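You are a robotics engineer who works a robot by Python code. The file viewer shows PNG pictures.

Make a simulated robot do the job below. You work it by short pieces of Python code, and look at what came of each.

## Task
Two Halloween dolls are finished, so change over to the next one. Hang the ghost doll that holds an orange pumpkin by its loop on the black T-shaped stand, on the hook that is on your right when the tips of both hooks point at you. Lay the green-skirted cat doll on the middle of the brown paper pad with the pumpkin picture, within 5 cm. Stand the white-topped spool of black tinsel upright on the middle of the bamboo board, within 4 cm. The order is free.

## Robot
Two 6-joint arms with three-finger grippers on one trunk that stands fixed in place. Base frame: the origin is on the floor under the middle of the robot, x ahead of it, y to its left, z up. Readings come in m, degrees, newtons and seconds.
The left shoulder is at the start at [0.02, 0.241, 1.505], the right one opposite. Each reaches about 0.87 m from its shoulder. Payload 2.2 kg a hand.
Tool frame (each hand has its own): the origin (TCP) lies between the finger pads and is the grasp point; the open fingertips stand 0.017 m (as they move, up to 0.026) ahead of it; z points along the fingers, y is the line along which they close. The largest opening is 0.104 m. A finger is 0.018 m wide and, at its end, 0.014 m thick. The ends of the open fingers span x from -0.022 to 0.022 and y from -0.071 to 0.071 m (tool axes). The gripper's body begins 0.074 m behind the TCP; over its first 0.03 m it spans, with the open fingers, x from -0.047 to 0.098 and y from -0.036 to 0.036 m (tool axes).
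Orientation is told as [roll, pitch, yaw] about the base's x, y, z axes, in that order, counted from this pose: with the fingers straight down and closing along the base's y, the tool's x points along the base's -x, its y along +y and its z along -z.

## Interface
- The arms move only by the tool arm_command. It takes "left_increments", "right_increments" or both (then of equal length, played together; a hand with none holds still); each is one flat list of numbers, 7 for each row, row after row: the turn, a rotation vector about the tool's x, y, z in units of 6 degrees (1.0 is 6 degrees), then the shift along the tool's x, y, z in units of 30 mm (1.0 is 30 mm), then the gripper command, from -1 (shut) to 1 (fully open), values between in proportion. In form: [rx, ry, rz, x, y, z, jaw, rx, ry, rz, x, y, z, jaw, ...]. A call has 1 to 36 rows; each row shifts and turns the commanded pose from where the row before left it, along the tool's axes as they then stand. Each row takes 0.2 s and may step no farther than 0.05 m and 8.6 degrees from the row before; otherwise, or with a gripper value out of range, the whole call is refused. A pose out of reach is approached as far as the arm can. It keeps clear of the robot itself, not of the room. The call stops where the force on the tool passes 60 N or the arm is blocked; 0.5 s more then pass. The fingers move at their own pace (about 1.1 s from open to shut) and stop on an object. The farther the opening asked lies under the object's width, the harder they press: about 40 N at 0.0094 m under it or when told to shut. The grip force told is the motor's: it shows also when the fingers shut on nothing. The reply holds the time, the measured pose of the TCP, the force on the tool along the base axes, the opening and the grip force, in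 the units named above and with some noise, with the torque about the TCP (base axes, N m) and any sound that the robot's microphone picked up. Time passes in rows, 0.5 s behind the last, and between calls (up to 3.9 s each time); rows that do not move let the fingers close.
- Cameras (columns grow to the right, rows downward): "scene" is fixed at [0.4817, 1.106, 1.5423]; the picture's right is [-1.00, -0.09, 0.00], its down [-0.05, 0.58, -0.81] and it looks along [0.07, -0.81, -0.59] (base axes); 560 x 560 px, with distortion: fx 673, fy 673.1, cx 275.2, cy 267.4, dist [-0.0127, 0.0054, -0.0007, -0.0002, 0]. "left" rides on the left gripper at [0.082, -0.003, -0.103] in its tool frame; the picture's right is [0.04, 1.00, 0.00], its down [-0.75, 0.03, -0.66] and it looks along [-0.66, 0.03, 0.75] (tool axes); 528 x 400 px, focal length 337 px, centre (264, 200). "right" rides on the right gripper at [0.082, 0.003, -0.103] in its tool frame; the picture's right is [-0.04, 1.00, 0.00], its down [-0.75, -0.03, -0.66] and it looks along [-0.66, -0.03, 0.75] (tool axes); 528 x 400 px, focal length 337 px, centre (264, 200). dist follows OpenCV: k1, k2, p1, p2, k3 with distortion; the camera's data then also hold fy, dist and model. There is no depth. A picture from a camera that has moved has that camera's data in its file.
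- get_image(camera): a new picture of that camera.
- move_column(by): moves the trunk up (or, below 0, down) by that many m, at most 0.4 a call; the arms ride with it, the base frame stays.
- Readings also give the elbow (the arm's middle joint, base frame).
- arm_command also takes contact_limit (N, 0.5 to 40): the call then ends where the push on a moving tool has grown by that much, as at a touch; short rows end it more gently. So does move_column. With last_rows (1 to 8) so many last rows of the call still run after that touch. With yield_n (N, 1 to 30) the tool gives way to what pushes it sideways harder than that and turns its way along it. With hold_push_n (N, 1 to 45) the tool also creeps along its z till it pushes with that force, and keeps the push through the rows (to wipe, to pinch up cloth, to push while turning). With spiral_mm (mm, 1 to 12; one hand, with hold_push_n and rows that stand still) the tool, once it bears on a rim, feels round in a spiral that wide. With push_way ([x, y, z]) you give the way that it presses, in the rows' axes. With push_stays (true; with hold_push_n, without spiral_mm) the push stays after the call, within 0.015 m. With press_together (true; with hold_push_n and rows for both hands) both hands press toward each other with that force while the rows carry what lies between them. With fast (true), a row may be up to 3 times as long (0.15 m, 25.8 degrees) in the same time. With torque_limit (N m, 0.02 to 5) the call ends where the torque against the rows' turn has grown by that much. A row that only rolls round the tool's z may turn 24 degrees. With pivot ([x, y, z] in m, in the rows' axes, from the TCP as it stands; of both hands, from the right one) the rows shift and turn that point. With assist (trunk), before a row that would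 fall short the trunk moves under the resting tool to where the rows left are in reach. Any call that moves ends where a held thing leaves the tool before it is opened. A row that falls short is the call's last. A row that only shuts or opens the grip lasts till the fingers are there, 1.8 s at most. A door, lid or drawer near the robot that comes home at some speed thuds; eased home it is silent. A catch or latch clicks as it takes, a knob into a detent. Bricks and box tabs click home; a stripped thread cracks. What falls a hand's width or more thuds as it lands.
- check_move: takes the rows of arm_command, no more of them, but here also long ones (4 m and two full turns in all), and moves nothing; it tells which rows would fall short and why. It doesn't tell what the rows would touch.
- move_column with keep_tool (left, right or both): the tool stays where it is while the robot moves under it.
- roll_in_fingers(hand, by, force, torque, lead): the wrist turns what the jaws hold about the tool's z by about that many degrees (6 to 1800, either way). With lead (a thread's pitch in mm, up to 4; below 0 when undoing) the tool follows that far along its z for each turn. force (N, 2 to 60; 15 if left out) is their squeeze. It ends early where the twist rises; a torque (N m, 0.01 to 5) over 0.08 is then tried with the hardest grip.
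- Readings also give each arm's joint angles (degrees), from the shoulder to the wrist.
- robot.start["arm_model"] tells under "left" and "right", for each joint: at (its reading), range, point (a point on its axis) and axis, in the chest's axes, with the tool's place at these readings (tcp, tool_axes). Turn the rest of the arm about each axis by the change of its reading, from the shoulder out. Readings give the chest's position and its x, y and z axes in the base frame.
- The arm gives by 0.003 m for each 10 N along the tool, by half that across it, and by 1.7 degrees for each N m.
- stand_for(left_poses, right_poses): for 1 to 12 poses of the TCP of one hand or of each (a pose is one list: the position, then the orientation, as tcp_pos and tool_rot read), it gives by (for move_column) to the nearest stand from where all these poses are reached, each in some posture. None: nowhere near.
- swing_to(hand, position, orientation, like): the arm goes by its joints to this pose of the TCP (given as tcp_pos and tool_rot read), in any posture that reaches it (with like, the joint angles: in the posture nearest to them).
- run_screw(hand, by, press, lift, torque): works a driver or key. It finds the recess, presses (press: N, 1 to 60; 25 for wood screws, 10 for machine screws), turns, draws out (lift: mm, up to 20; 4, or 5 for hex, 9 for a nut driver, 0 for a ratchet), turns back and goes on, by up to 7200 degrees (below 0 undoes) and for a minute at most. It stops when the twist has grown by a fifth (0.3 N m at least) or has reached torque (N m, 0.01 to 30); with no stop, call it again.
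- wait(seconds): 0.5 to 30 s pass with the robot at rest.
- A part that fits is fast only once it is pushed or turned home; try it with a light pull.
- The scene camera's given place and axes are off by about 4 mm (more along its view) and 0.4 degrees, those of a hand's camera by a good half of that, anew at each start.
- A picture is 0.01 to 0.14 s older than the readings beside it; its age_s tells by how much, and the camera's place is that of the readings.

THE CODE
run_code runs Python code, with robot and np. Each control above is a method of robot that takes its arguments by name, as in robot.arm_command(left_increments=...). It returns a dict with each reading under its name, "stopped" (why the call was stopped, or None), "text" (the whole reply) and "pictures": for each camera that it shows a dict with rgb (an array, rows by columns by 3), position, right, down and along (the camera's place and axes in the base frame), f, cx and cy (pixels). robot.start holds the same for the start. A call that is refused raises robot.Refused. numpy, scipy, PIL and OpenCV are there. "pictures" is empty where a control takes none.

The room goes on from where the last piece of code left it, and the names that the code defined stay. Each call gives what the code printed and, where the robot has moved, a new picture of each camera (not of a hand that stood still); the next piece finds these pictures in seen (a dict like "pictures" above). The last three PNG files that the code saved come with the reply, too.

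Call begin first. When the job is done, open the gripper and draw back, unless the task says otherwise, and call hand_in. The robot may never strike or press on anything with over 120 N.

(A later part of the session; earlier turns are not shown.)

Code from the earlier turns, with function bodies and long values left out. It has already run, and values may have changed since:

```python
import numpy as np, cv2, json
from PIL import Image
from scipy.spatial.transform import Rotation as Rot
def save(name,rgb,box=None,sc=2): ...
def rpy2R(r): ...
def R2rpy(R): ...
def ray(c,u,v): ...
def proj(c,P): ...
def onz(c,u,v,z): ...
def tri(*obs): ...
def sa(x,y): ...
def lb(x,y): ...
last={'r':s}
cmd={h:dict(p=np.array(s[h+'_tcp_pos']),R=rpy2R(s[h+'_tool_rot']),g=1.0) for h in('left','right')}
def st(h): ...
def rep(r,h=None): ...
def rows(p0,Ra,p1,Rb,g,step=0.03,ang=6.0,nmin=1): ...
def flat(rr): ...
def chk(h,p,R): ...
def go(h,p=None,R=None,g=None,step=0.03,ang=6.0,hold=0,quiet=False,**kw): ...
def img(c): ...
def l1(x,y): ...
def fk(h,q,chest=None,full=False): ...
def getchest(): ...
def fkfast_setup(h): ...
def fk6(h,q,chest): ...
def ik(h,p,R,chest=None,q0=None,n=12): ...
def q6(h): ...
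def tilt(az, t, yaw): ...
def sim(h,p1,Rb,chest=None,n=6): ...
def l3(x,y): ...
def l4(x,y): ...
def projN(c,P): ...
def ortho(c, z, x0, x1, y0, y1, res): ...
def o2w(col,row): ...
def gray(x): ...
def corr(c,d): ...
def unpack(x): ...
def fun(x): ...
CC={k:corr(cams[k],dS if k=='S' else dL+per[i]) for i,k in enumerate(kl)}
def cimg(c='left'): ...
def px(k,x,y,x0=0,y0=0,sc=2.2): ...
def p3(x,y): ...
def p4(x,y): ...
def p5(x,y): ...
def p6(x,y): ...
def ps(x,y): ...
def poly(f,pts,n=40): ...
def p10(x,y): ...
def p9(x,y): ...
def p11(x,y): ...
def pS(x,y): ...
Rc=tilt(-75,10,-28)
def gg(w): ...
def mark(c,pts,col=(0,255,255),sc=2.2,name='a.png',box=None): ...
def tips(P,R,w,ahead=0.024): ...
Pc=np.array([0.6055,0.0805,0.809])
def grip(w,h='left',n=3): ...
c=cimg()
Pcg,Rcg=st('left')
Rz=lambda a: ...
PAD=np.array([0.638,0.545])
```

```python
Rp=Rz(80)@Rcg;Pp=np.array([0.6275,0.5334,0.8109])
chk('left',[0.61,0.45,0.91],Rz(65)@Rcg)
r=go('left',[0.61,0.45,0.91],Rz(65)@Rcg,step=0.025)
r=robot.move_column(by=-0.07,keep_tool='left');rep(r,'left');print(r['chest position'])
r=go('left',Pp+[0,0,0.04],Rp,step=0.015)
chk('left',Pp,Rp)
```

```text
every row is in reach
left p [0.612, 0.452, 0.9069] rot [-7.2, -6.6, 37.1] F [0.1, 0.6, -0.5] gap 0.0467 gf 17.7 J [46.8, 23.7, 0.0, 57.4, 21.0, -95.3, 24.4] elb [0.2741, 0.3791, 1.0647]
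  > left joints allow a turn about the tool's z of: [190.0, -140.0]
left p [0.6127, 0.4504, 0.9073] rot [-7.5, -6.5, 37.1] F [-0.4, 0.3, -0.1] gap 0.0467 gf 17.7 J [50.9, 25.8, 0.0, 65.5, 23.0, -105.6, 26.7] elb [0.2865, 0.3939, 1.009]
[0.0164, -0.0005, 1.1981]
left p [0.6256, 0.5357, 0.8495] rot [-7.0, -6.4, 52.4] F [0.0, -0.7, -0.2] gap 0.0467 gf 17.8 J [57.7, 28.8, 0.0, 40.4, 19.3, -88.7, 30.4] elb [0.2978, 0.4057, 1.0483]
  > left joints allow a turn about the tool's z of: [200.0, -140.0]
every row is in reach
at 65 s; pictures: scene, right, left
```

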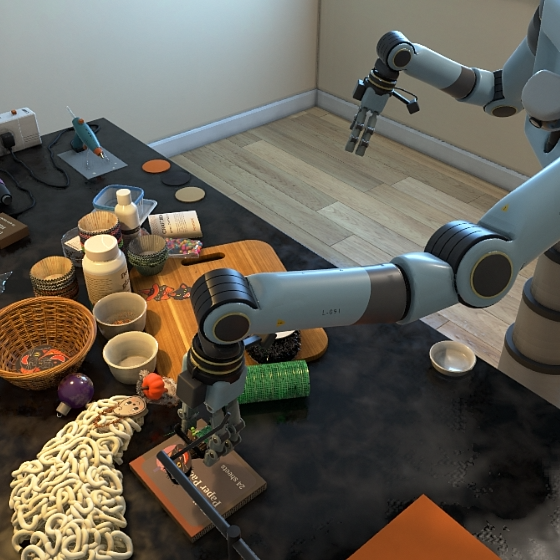

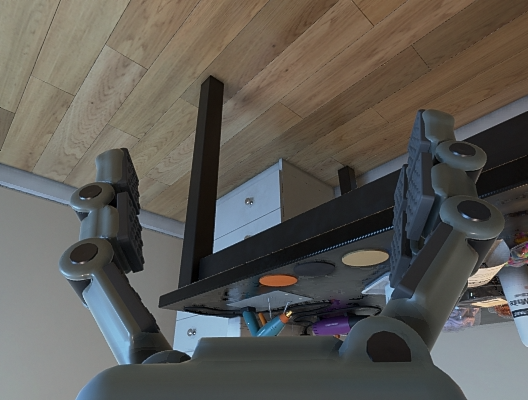

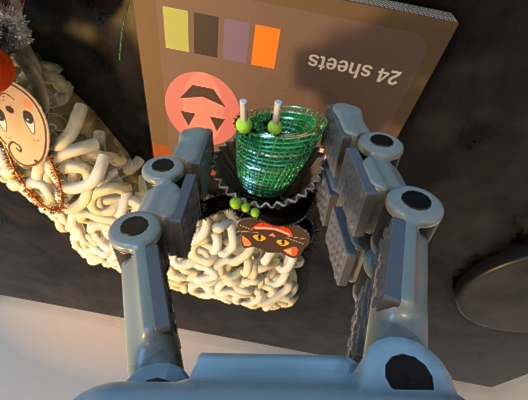

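```python
r=go('left',Pp+[0,0,0.008],Rp,step=0.008,contact_limit=3,hold=1)
if not r['stopped']:
    p,_=st('left');r=go('left',[p[0],p[1],Pp[2]-0.004],None,step=0.0015,contact_limit=2.5,hold=2)
```

```text
left p [0.6278, 0.5334, 0.8182] rot [-7.3, -6.7, 52.4] F [-0.1, -0.5, 0.6] gap 0.0467 gf 17.3 J [57.6, 27.7, 0.0, 35.3, 18.8, -83.1, 29.5] elb [0.2989, 0.3982, 1.0448]
  > left joints allow a turn about the tool's z of: [200.0, -140.0]
left p [0.6278, 0.5328, 0.8089] rot [-7.3, -6.7, 52.4] F [-0.5, -0.3, 1.7] gap 0.0467 gf 17.4 J [58.3, 27.3, 0.0, 32.6, 18.4, -81.1, 29.0] elb [0.3007, 0.3979, 1.0484]
STOPPED stopped in row 10 (left hand): the force on the tool changed by as much as was asked; the commanded pose now lies on the row's line, as far along as the tool got
  > left joints allow a turn about the tool's z of: [200.0, -140.0]
  > stopped in row 10 (left hand): the force on the tool changed by as much as was asked; the commanded pose now lies on the row's line, as far along as the tool got
at 69 s; pictures: scene, left
```

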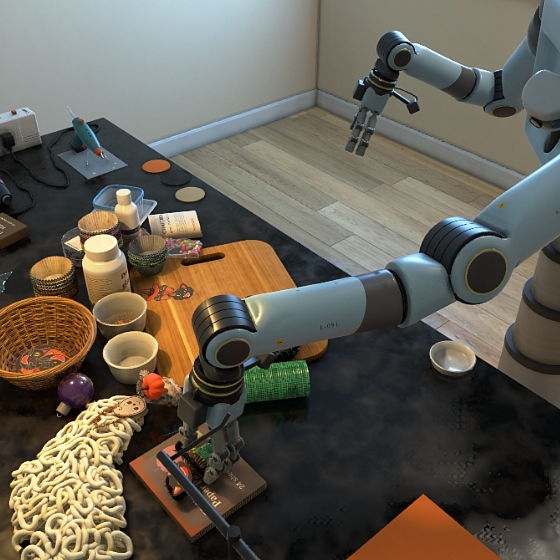

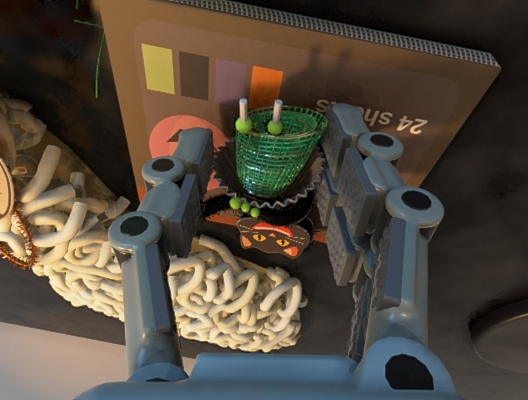

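```python
grip(0.052);grip(0.068)
p,R=st('left')
r=go('left',p-R[:,2]*0.05,None,step=0.008)
r=go('left',[0.60,0.49,0.90],None,step=0.015)
c=cimg();Lpad=c;mark(c,[np.r_[PAD,0.775]])
```

```text
ask 0.052 gap 0.0518 gf 0.1 F [-0.8, 0.1, 0.1] None
ask 0.068 gap 0.0672 gf 0.0 F [0.0, 0.0, 0.1] None
left p [0.6188, 0.5283, 0.8578] rot [-7.2, -6.7, 52.4] F [-0.1, 0.3, -1.1] gap 0.0677 gf 0.3 J [54.9, 29.2, 0.0, 46.7, 20.7, -91.7, 32.3] elb [0.2881, 0.41, 1.0322]
  > left joints allow a turn about the tool's z of: [200.0, -140.0]
left p [0.6011, 0.4913, 0.8991] rot [-7.2, -6.8, 52.4] F [-0.5, -0.5, 0.7] gap 0.0677 gf 0.1 J [49.4, 29.3, 0.0, 64.9, 23.1, -103.3, 39.4] elb [0.2692, 0.4081, 1.0104]
  > left joints allow a turn about the tool's z of: [210.0, -130.0]
at 74 s; pictures: scene, left, a.png
```

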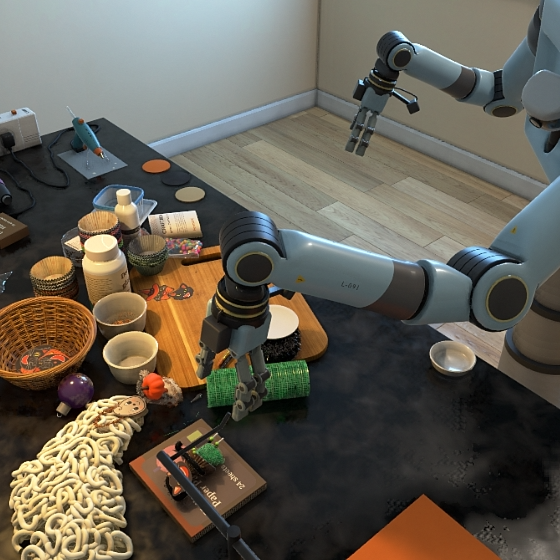

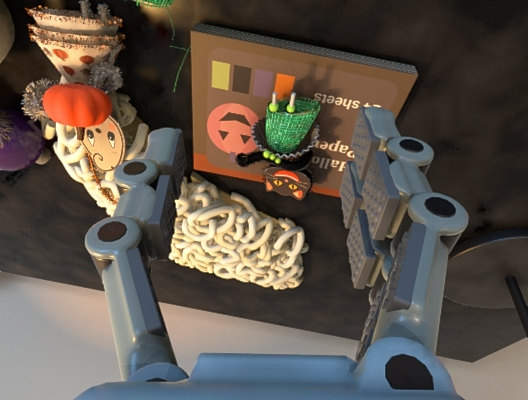

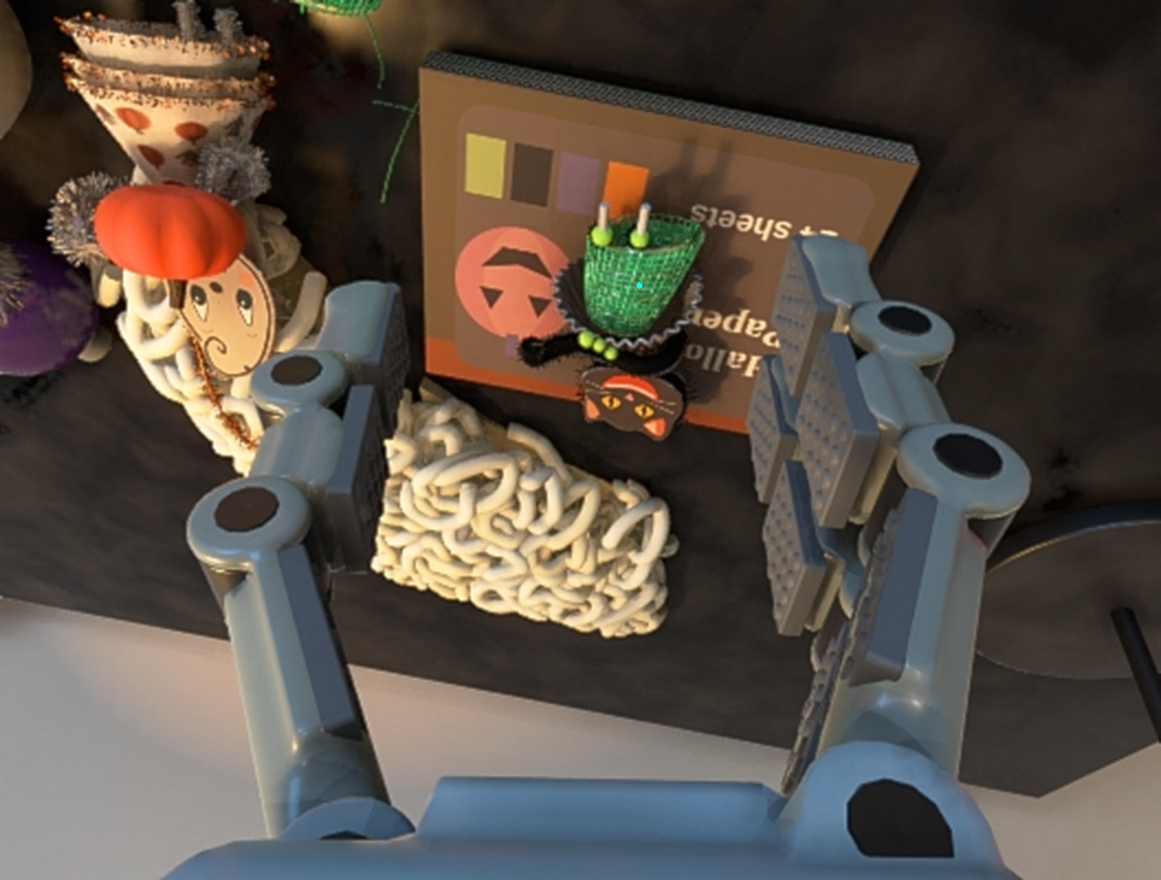

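```python
def discfit(c,z,xy):
    res=0.0004;I,_=ortho(c,z,xy[0]-.06,xy[0]+.06,xy[1]-.06,xy[1]+.06,res)
    m=(cv2.GaussianBlur(I,(0,0),1)[...,2]>115).astype(np.uint8)
    m=cv2.morphologyEx(m,cv2.MORPH_OPEN,np.ones((9,9),np.uint8))
    n,lab=cv2.connectedComponents(m);k=lab[150,150]
    ct=max(cv2.findContours((lab==k).astype(np.uint8),cv2.RETR_EXTERNAL,cv2.CHAIN_APPROX_NONE)[0],key=len)
    (cx,cy),(a,b),an=cv2.fitEllipse(ct)
    return np.array([xy[0]+.06-cy*res,xy[1]+.06-cx*res,a*res,b*res])
for z in (0.829,0.832,0.835):
    print(z,[discfit(CC[k],z,(0.557,0.29)) for k in('S','L0','L8','L12')])
ims=[ortho(CC[k],z,0.46,0.70,0.19,0.43,0.0005)[0] for k,z in (('L0',0.80),('L8',0.80),('L12',0.777))]
for im in ims:
    for x in np.arange(0.46,0.70,0.02):
        for y in np.arange(0.20,0.43,0.02): cv2.circle(im,(int(round((0.43-y)/.0005)),int(round((0.70-x)/.0005))),2,(0,255,255) if abs(x-0.56)+abs(y-0.3)>1e-3 else (255,0,255),-1)
Image.fromarray(np.hstack(ims)).save('a.png')
```

```text
0.829 [array([0.5588, 0.2834, 0.0836, 0.084 ]), array([0.5611, 0.2884, 0.0843, 0.0846]), array([0.5597, 0.2903, 0.0849, 0.085 ]), array([0.5591, 0.2976, 0.0864, 0.088 ])]
0.832 [array([0.5585, 0.2869, 0.0833, 0.0836]), array([0.5597, 0.2893, 0.0838, 0.0841]), array([0.5588, 0.2906, 0.0839, 0.084 ]), array([0.5586, 0.2944, 0.0849, 0.0864])]
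0.835 [array([0.5581, 0.2903, 0.0829, 0.0833]), array([0.5582, 0.2903, 0.0833, 0.0836]), array([0.5578, 0.291 , 0.0829, 0.083 ]), array([0.558 , 0.2912, 0.0834, 0.0849])]
at 74 s; pictures: a.png
```

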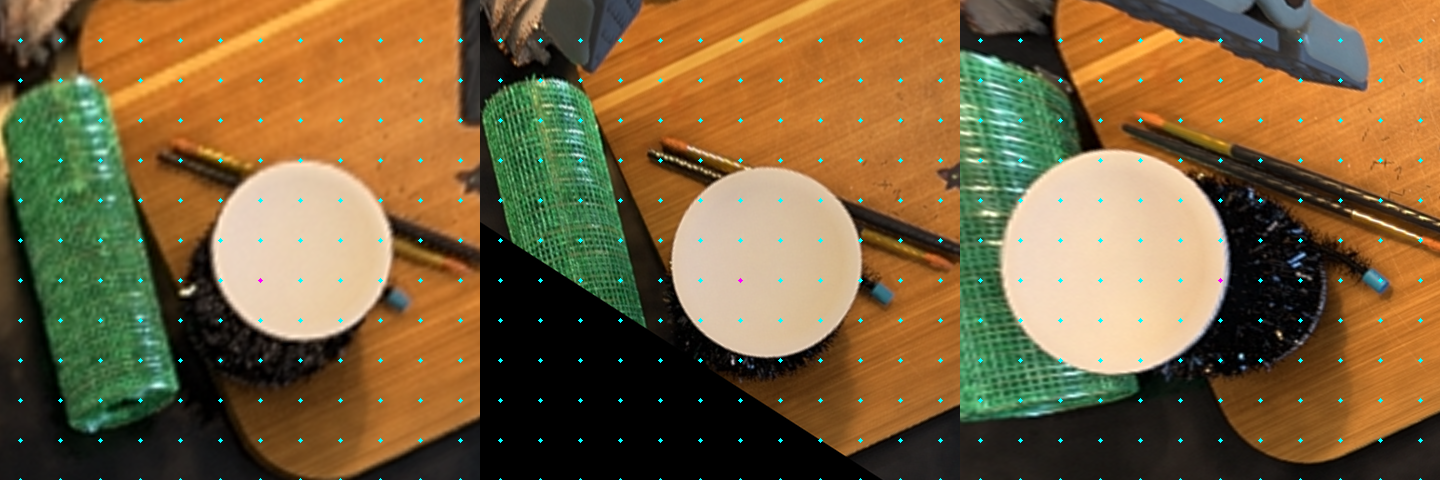

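```python
print(getchest())
Rs=rpy2R([0,0,90]);Ps=np.array([0.558,0.2906,0.819]);Pd=np.array([0.668,0.178,0.819])
def chestat(z):
    x=np.interp(z,[1.2,1.3,1.36,1.5],[0.016,0.0065,0.003,0]);a=np.interp(z,[1.2,1.36,1.5],[0.05,0.0105,0.001])
    return np.array([x,0,z]),Rot.from_euler('y',a).as_matrix()
for cz in (1.3,1.27,1.24,1.2,1.17):
    print(cz,[ (x[0][0],x[0][2]) for x in [ik('left',P,Rs,chestat(cz),q0=[50,0,50,0,-90,90]) for P in (Ps+[0,0,0.06],Ps,Pd+[0,0,0.03],Pd)]])
print(robot.stand_for(left_poses=[list(Pd)+[0,0,90]])['text'],robot.stand_for(left_poses=[list(Ps)+[0,0,90],list(Pd)+[0,0,90]])['text'])
```

```text
(array([ 0.0163, -0.0004,  1.198 ]), array([[ 0.9981,  0.    ,  0.0611],
       [ 0.    ,  1.    ,  0.0001],
       [-0.0611, -0.0001,  0.9981]]))
1.3 [(array([  36. ,    6. ,   70.7,    5.1, -105.4,   88. ]), np.float64(0.0)), (array([ 35. ,   5.5,  61.7,   4.6, -95.3,  87.4]), np.float64(0.0)), (array([ 65.4,  -5.3,  10.6,  -2.4, -70.6,  95.4]), np.float64(16.5)), (array([ 62.8,  -5.2,  10.6,  -2.6, -66.2,  95.3]), np.float64(24.1))]
1.27 [(array([  37.2,    6.3,   75.1,    5.5, -110.5,   88.3]), np.float64(0.0)), (array([  35.1,    5.8,   67.6,    4.9, -100.9,   87.8]), np.float64(0.0)), (array([ 68.5,  -5.4,  10.6,  -2.2, -75.2,  95.4]), np.float64(8.1)), (array([ 65.9,  -5.3,  10.6,  -2.4, -71. ,  95.4]), np.float64(14.7))]
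1.24 [(array([  38.6,    6.6,   78.8,    5.9, -115. ,   88.6]), np.float64(1.0)), (array([  35.8,    6.1,   72.6,    5.3, -106.2,   88.1]), np.float64(0.0)), (array([ 71.5,  -5.5,  10.6,  -2. , -79.7,  95.5]), np.float64(0.7)), (array([ 68.9,  -5.4,  10.6,  -2.2, -75.7,  95.4]), np.float64(6.4))]
1.2 [(array([  38.6,    7.8,   85.1,    8.5, -115. ,   89.7]), np.float64(23.8)), (array([  37.5,    6.5,   78.1,    5.8, -112.8,   88.6]), np.float64(0.0)), (array([ 64.8,  -5.8,  32.7,  -2.7, -94.7,  94.9]), np.float64(0.0)), (array([ 65.9,  -5.6,  25. ,  -2.5, -88.2,  95.1]), np.float64(0.0))]
1.17 [(array([  38.9,    9.2,   88.9,   11.4, -115. ,   90.9]), np.float64(38.4)), (array([  38.4,    6.9,   81.3,    6.6, -115. ,   89. ]), np.float64(8.3)), (array([ 65.1,  -5.9,  37.3,  -2.8, -99.7,  94.8]), np.float64(0.0)), (array([ 64.8,  -5.8,  32.7,  -2.7, -94.7,  94.9]), np.float64(0.0))]
by: -0.1 by: None
at 74 s; pictures: scene
```

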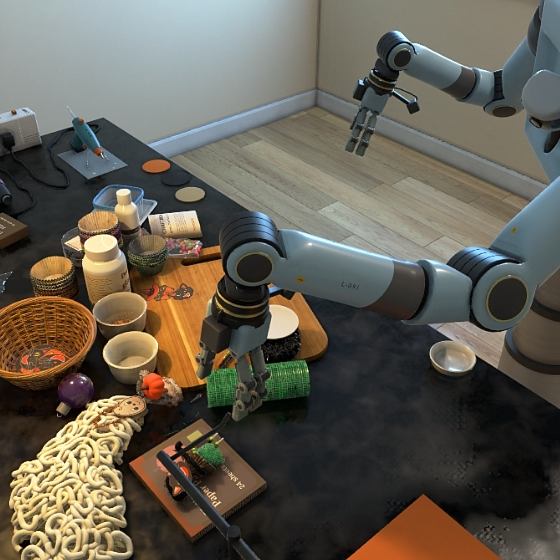

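```python
r=robot.move_column(by=0.02);rep(r,'left')
r=go('left',[0.58,0.42,0.915],[-3,-3,70],g=1.0,step=0.02,quiet=True)
r=robot.move_column(by=0.06,keep_tool='left');rep(r,'left');print(r['chest position'])
chk('left',Ps+[0,0,0.065],Rs)
r=go('left',Ps+[0,0,0.065],Rs,step=0.02,hold=2)
c=cimg()
ring=[np.r_[Ps[:2]+0.0415*np.array([np.cos(a),np.sin(a)]),0.835] for a in np.linspace(0,6.28,24)]
mark(c,ring)
```

```text
left p [0.6, 0.4927, 0.9201] rot [-7.3, -6.7, 52.4] F [-1.0, -0.6, 0.5] gap 0.0677 gf 0.2 J [49.5, 29.2, 0.0, 63.9, 22.8, -103.1, 39.0] elb [0.2744, 0.4085, 1.0332]
left p [0.5804, 0.4198, 0.9135] rot [-3.0, -2.9, 70.1] F [0.4, -0.2, 0.5] gap 0.1037 gf 0.1 J [42.3, 20.4, 0.0, 66.8, 14.9, -104.5, 61.3] elb [0.2578, 0.3639, 1.0506]
[0.0089, 0.0001, 1.2771]
every row is in reach
left p [0.5578, 0.2913, 0.8841] rot [-0.2, -0.2, 89.6] F [0.9, -0.6, -0.9] gap 0.1037 gf 0.0 J [37.1, 6.3, 0.0, 74.8, 5.3, -110.0, 87.8] elb [0.2517, 0.2797, 1.0151]
  > left joints allow a turn about the tool's z of: [260.0, -80.0]
at 80 s; pictures: scene, right, left, a.png
```

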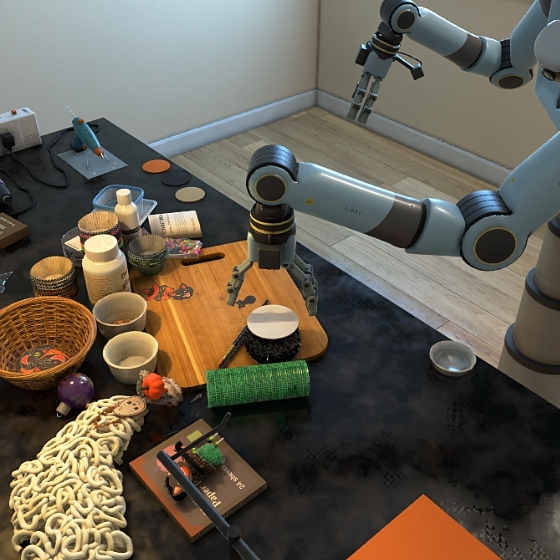

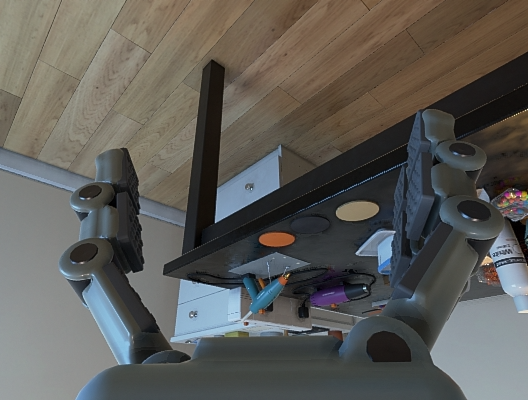

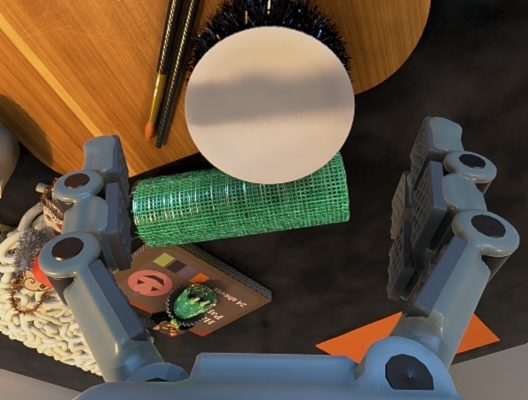

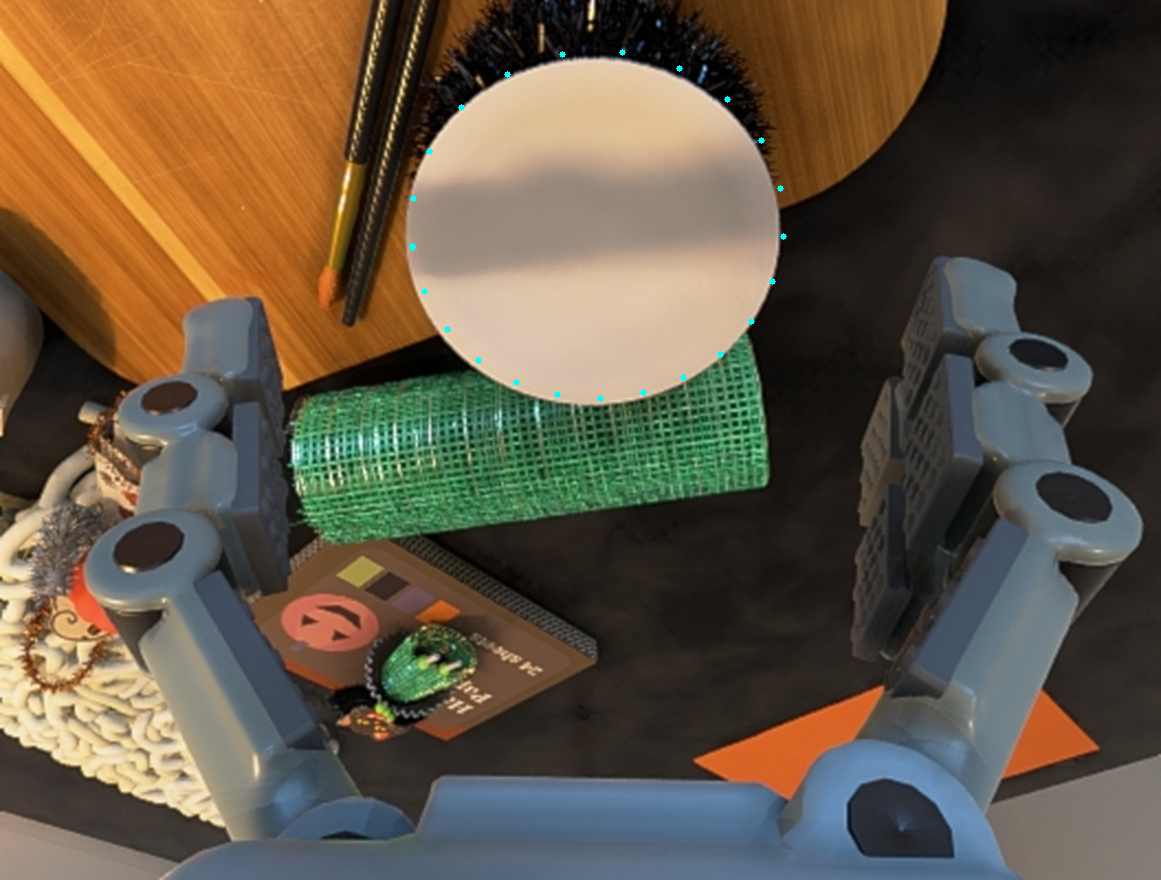

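```python
Ps=np.array([0.5587,0.2915,0.819])
r=go('left',Ps,Rs,step=0.008,hold=2,contact_limit=4)
```

```text
left p [0.5597, 0.2918, 0.8214] rot [0.3, -0.1, 90.1] F [0.1, 0.2, 0.2] gap 0.1037 gf 0.1 J [35.4, 5.8, 0.0, 65.9, 4.7, -100.1, 87.7] elb [0.242, 0.2743, 1.009]
  > left joints allow a turn about the tool's z of: [260.0, -80.0]
at 84 s; pictures: scene, left
```

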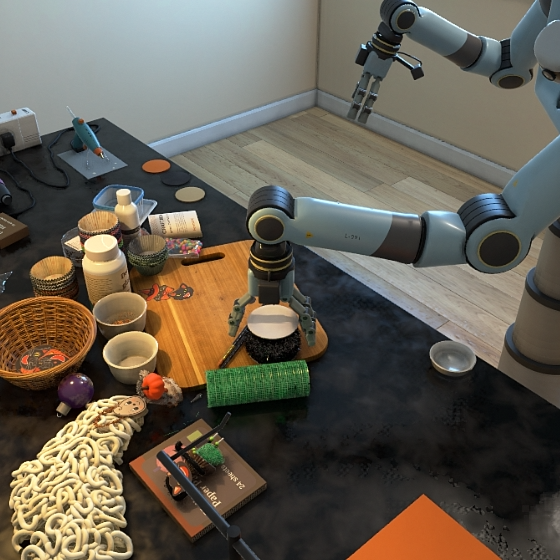

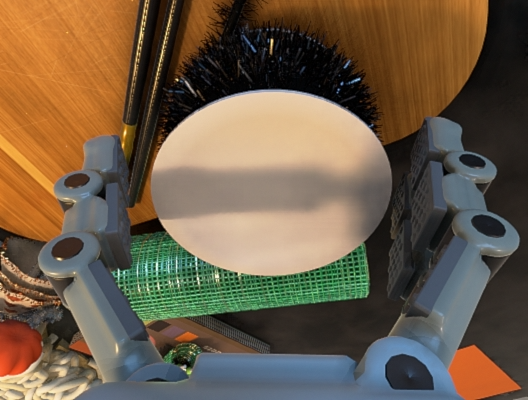

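```python
for w in (0.091,0.086,0.082,0.078,0.074,0.070):
    r=grip(w)
    if r['left_finger_force']>13: break
rep(r,'left')
```

```text
ask 0.091 gap 0.0904 gf 0.1 F [0.7, 0.8, -0.3] None
ask 0.086 gap 0.0863 gf 2.2 F [0.7, -0.4, -1.4] None
ask 0.082 gap 0.0866 gf 11.2 F [-0.2, 0.2, 1.8] None
ask 0.078 gap 0.0866 gf 25.0 F [0.0, 0.1, 0.5] None
left p [0.5601, 0.2918, 0.8209] rot [0.1, -0.2, 90.1] F [0.0, 0.1, 0.5] gap 0.0866 gf 25.0 J [35.4, 5.7, 0.0, 66.0, 4.7, -100.0, 87.7] elb [0.242, 0.2779, 1.0081]
  > left joints allow a turn about the tool's z of: [260.0, -80.0]
at 88 s; pictures: scene, left
```

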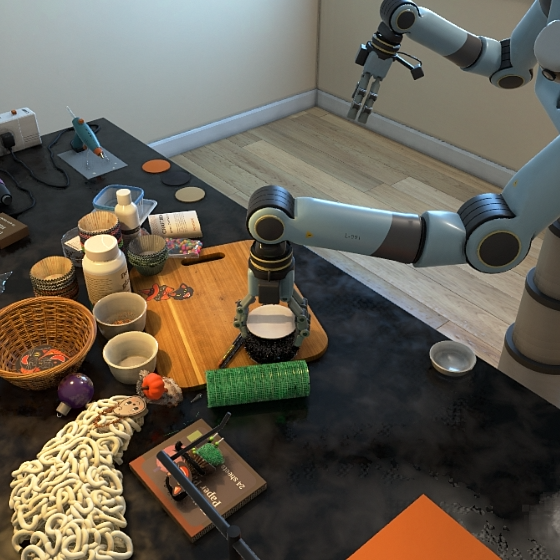

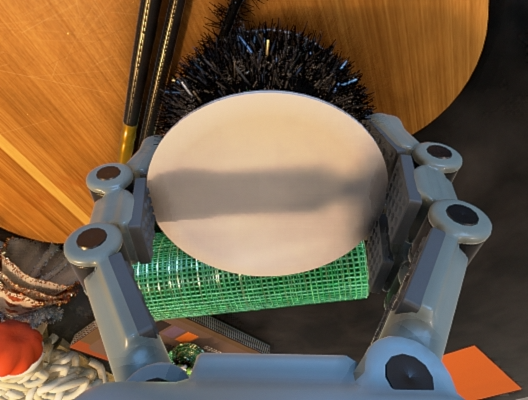

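```python
Psg,Rsg=st('left')
r=go('left',Psg+[-0.001,0,0.045],Rs,step=0.006,hold=3)
c=cimg('scene');mark(c,[],sc=5,box=(190,240,370,410))
```

```text
left p [0.5585, 0.2905, 0.8639] rot [-0.1, 0.3, 90.1] F [-0.7, 0.0, 0.9] gap 0.0782 gf 0.3 J [36.4, 6.3, 0.0, 72.2, 5.7, -107.1, 88.2] elb [0.2459, 0.2794, 1.014]
STOPPED stopped in row 11 (left hand): the held thing left the tool; the commanded pose is now the measured one
  > left joints allow a turn about the tool's z of: [260.0, -80.0]
  > stopped in row 11 (left hand): the held thing left the tool; the commanded pose is now the measured one
at 90 s; pictures: scene, left, a.png
```

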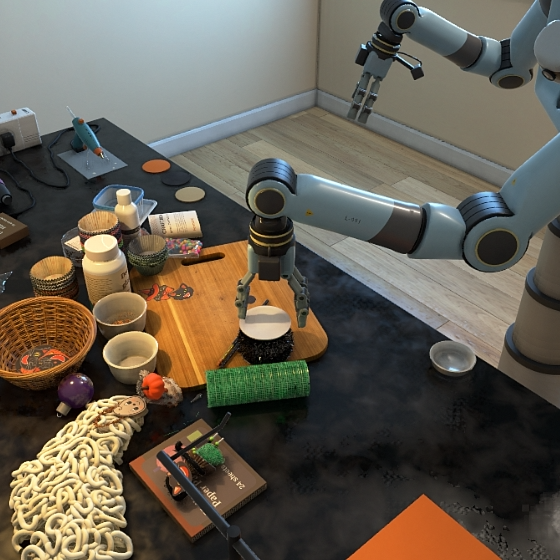

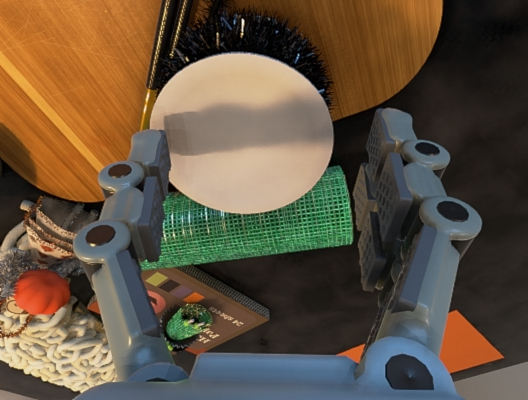

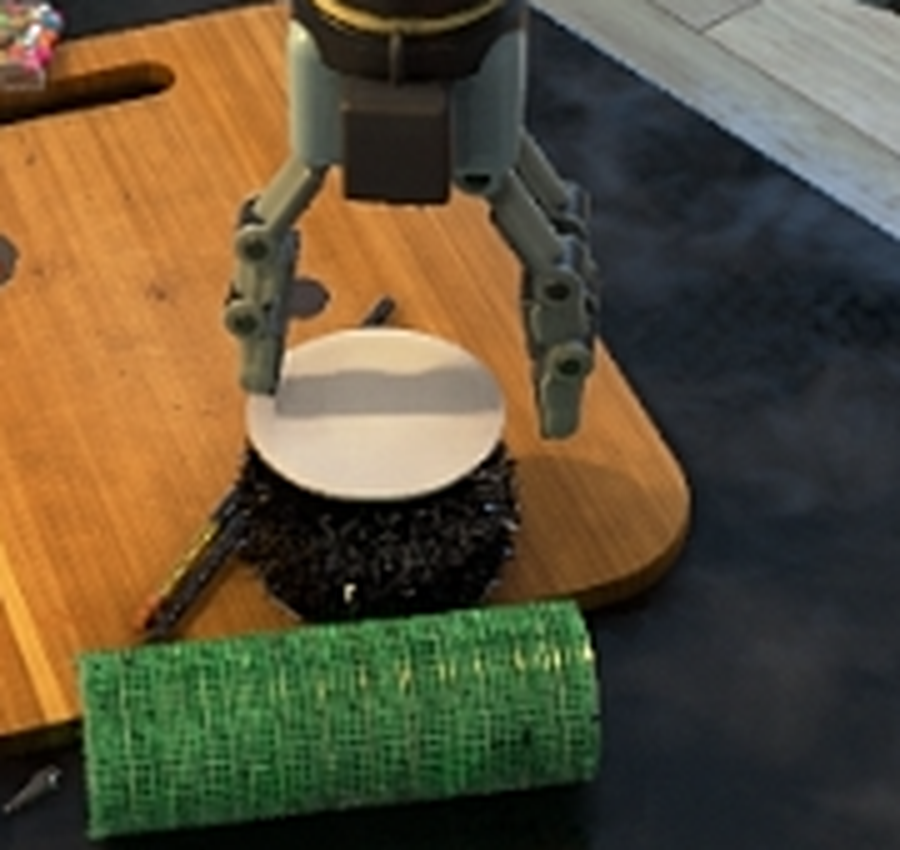

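```python
r=go('left',[0.56,0.291,0.885],Rs,step=0.008,quiet=True)
grip(0.104,n=4)
r=go('left',[0.56,0.265,0.89],Rs,step=0.01,hold=2)
La=cimg();Sa=cimg('scene')
def discfit2(c,z,xy):
    res=0.0004;I,_=ortho(c,z,xy[0]-.06,xy[0]+.06,xy[1]-.06,xy[1]+.06,res)
    m=(cv2.GaussianBlur(I,(0,0),1)[...,2]>85).astype(np.uint8)
    m=cv2.morphologyEx(m,cv2.MORPH_OPEN,np.ones((25,25),np.uint8))
    n,lab=cv2.connectedComponents(m);k=lab[150,150]
    ct=max(cv2.findContours((lab==k).astype(np.uint8),cv2.RETR_EXTERNAL,cv2.CHAIN_APPROX_NONE)[0],key=len)
    (cx,cy),(a,b),an=cv2.fitEllipse(ct)
    return np.array([xy[0]+.06-cy*res,xy[1]+.06-cx*res,a*res,b*res])
for z in (0.832,0.835,0.838): print(z,discfit2(La,z,(0.565,0.29)),discfit2(Sa,z,(0.565,0.29)))
ims=[ortho(c,0.778,0.48,0.68,0.14,0.38,0.0004)[0] for c in (CC['L12'],La)]
Image.fromarray(np.hstack(ims)).save('a.png')
```

```text
ask 0.104 gap 0.104 gf 0.1 F [0.1, -0.7, 1.0] None
left p [0.561, 0.2676, 0.8904] rot [0.1, 0.0, 90.1] F [1.2, -0.4, 0.1] gap 0.104 gf 0.2 J [37.6, 3.3, 0.0, 75.4, 2.9, -111.5, 89.2] elb [0.2542, 0.2615, 1.0155]
  > left joints allow a turn about the tool's z of: [260.0, -80.0]
0.832 [0.5703 0.2979 0.0853 0.0862] [0.5707 0.2902 0.0841 0.0843]
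0.835 [0.5702 0.2959 0.0838 0.0846] [0.5703 0.2936 0.0839 0.0839]
0.838 [0.5701 0.2938 0.0822 0.0829] [0.5699 0.297  0.0835 0.0835]
at 94 s; pictures: scene, left, a.png
```

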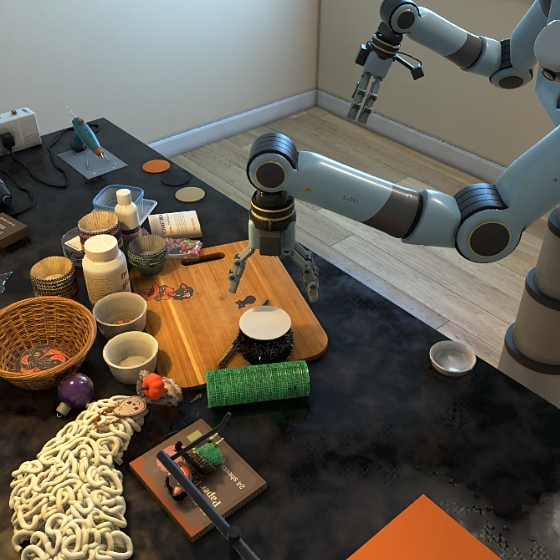

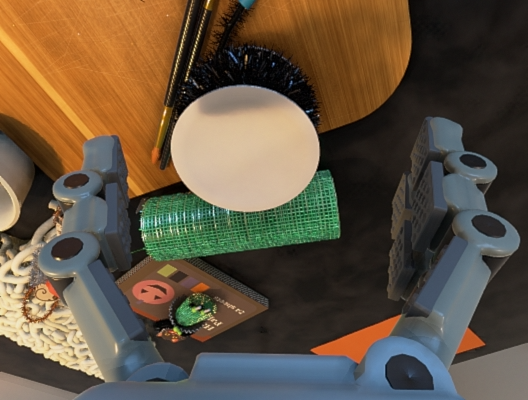

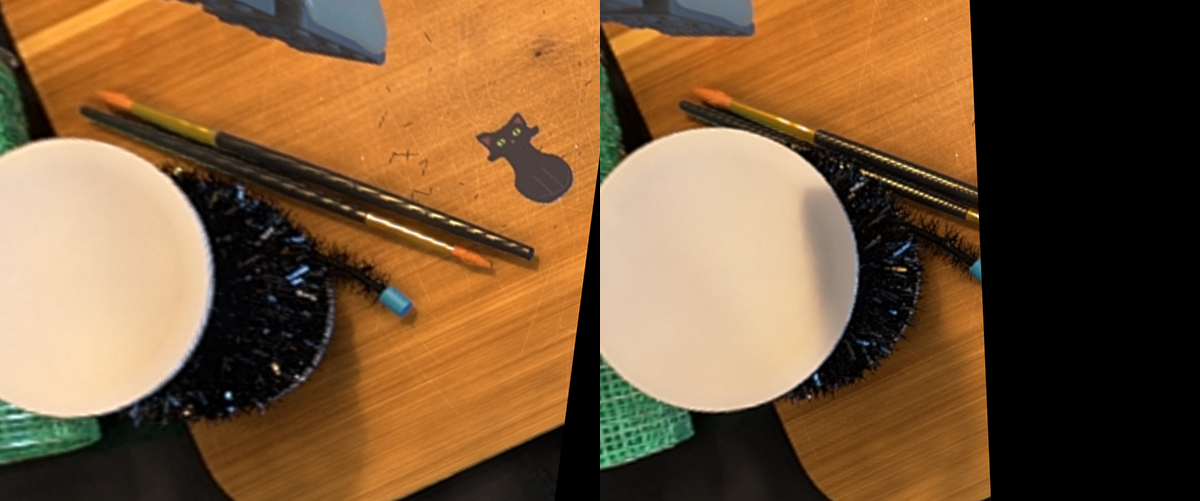

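```python
Ps=np.array([0.570,0.295,0.845])
r=go('left',Ps+[0,0,0.03],Rs,step=0.01,hold=2,quiet=True)
r=go('left',Ps,Rs,step=0.008,hold=2,contact_limit=4)
for w in (0.090,0.085,0.081,0.077,0.073):
    r=grip(w)
    if r['left_finger_force']>13: break
Lb=cimg();Sb=cimg('scene');mark(Sb,[],sc=5,box=(190,240,370,410));mark(Lb,[],name='b.png')
```

```text
left p [0.5707, 0.2969, 0.846] rot [-0.4, -0.1, 89.7] F [0.0, -0.1, 0.2] gap 0.104 gf 0.0 J [38.1, 6.5, 0.0, 66.0, 5.3, -102.2, 86.9] elb [0.2556, 0.2763, 1.0217]
  > left joints allow a turn about the tool's z of: [260.0, -80.0]
ask 0.09 gap 0.0899 gf 0.1 F [0.3, 0.5, 1.1] None
ask 0.085 gap 0.0848 gf 0.0 F [-0.4, 0.2, 0.9] None
ask 0.081 gap 0.081 gf 0.4 F [0.1, 0.4, -0.6] None
ask 0.077 gap 0.0786 gf 3.8 F [-0.6, 0.6, 1.4] None
ask 0.073 gap 0.0786 gf 17.7 F [0.1, 0.1, 1.2] None
at 102 s; pictures: scene, left, a.png, b.png
```

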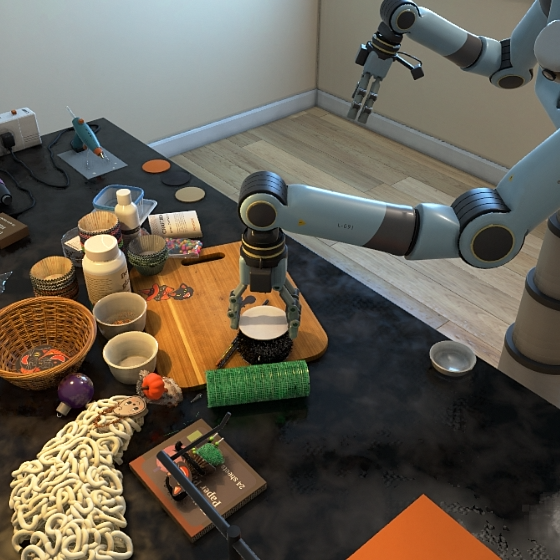

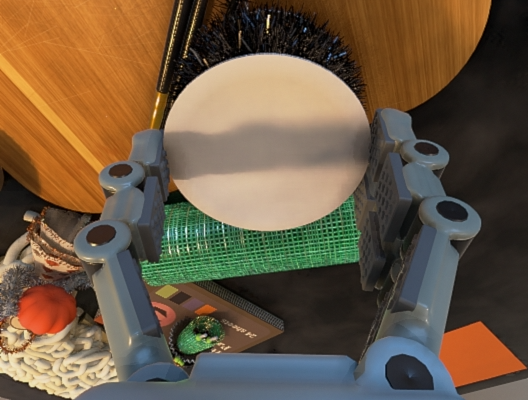

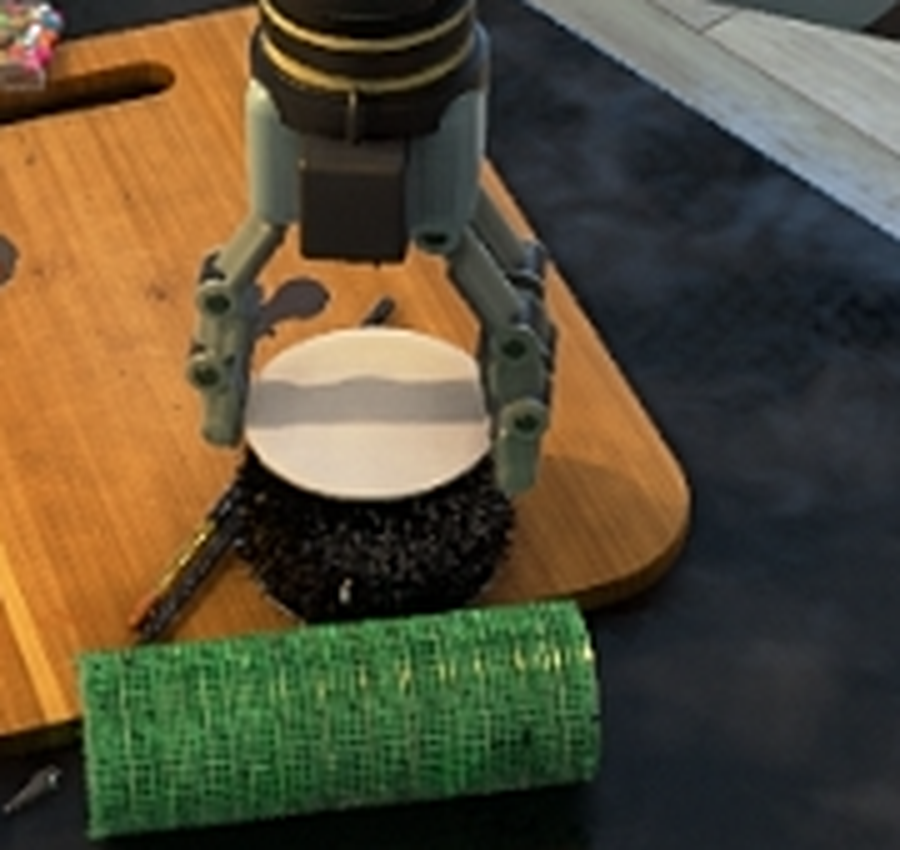

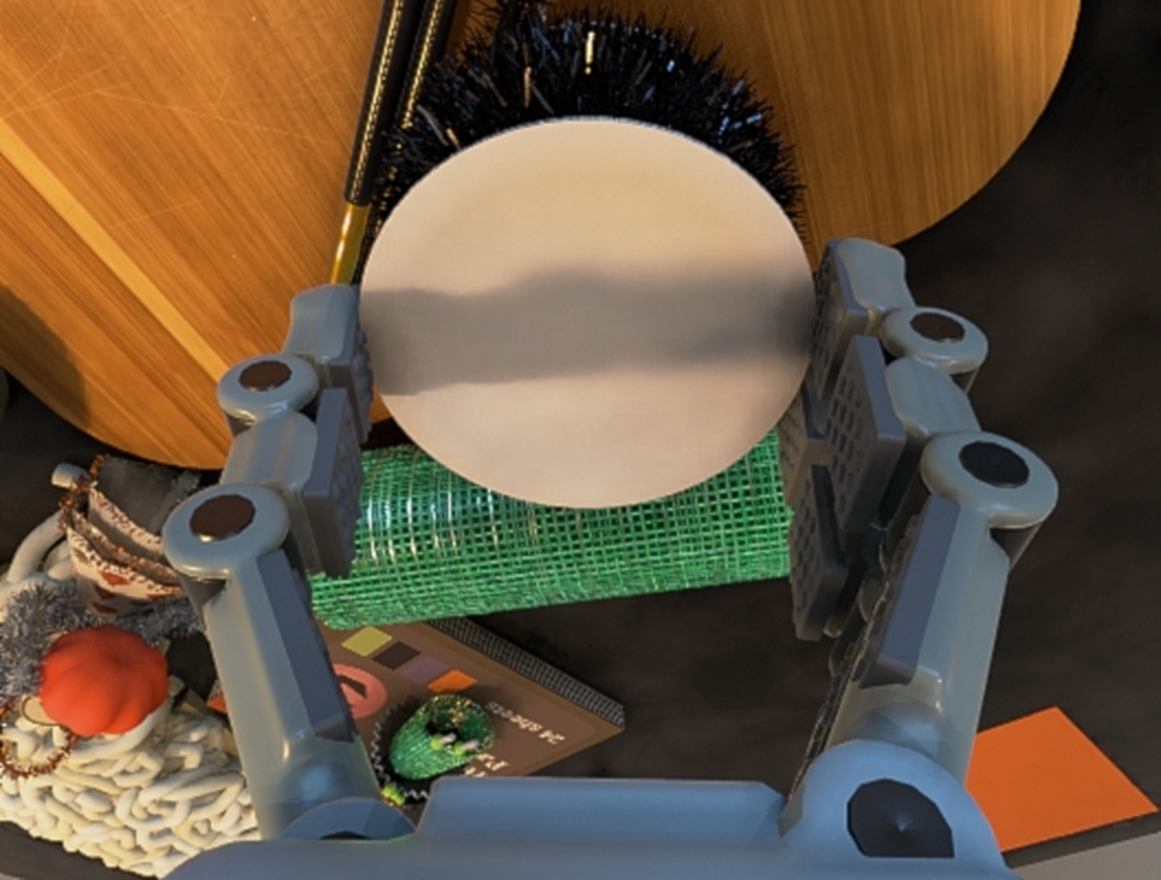

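```python
grip(0.069)
Psg,Rsg=st('left')
r=go('left',Psg+[-0.001,0,0.012],Rs,step=0.003,hold=4)
Lc=cimg();Sc=cimg('scene');mark(Sc,[],sc=5,box=(190,240,370,410));mark(Lc,[],name='b.png')
```

```text
ask 0.069 gap 0.0786 gf 38.5 F [0.5, -1.1, 1.8] None
left p [0.569, 0.2973, 0.8571] rot [0.3, 0.0, 90.2] F [0.1, -0.2, -0.3] gap 0.0786 gf 38.2 J [38.6, 6.6, 0.0, 67.1, 5.3, -104.4, 87.4] elb [0.2586, 0.2818, 1.0209]
  > left joints allow a turn about the tool's z of: [260.0, -80.0]
at 105 s; pictures: scene, left, a.png, b.png
```

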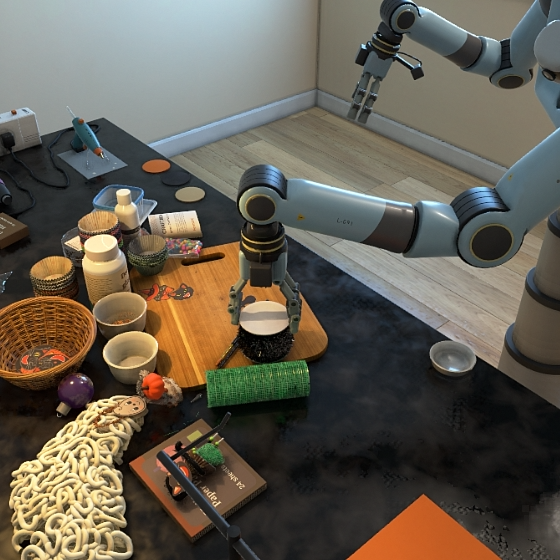

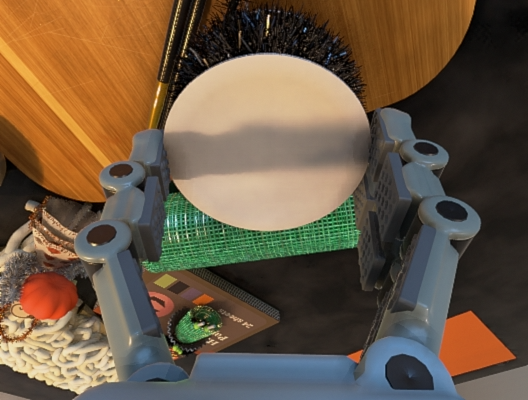

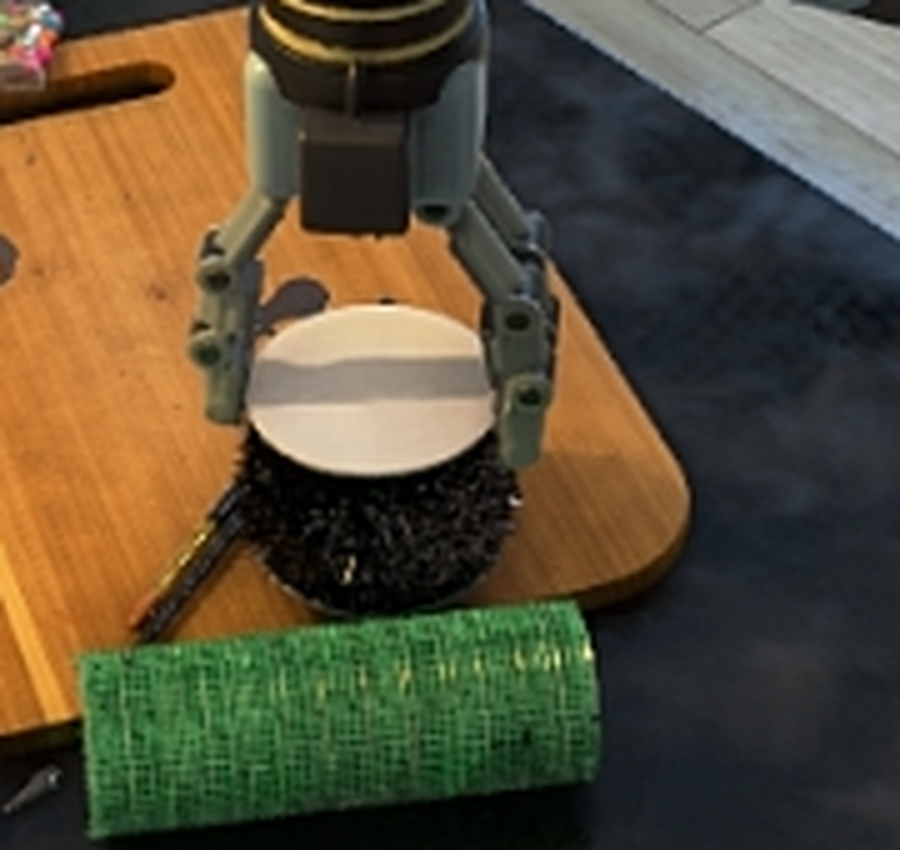

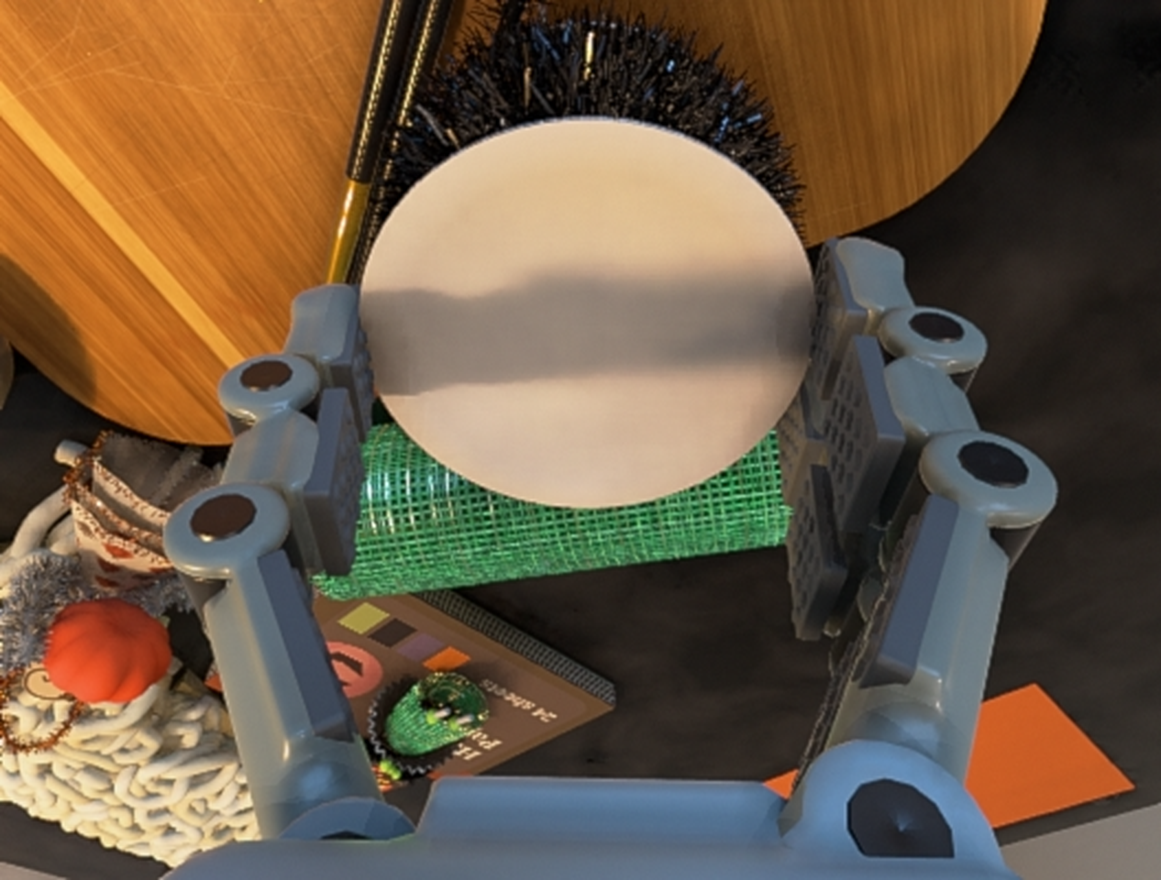

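```python
r=go('left',Psg+[0,0,0.047],Rs,step=0.007,hold=1)
if not r['stopped']:
    r=go('left',[0.615,0.24,0.893],Rs,step=0.01,hold=1)
Sc=cimg('scene');mark(Sc,[],sc=5,box=(160,220,340,390))
```

```text
left p [0.5712, 0.2966, 0.8939] rot [-0.2, -0.1, 90.1] F [0.8, -0.2, -0.6] gap 0.0786 gf 39.0 J [39.9, 6.7, 0.0, 71.6, 5.5, -109.6, 87.8] elb [0.2646, 0.2815, 1.0278]
  > left joints allow a turn about the tool's z of: [260.0, -80.0]
left p [0.6129, 0.2399, 0.8929] rot [-0.1, 0.1, 89.7] F [0.9, 0.6, 0.4] gap 0.0786 gf 38.1 J [48.1, 0.0, 0.0, 56.8, 0.1, -103.2, 89.9] elb [0.2985, 0.2412, 1.0616]
  > left joints allow a turn about the tool's z of: [260.0, -80.0]
at 108 s; pictures: scene, left, a.png
```

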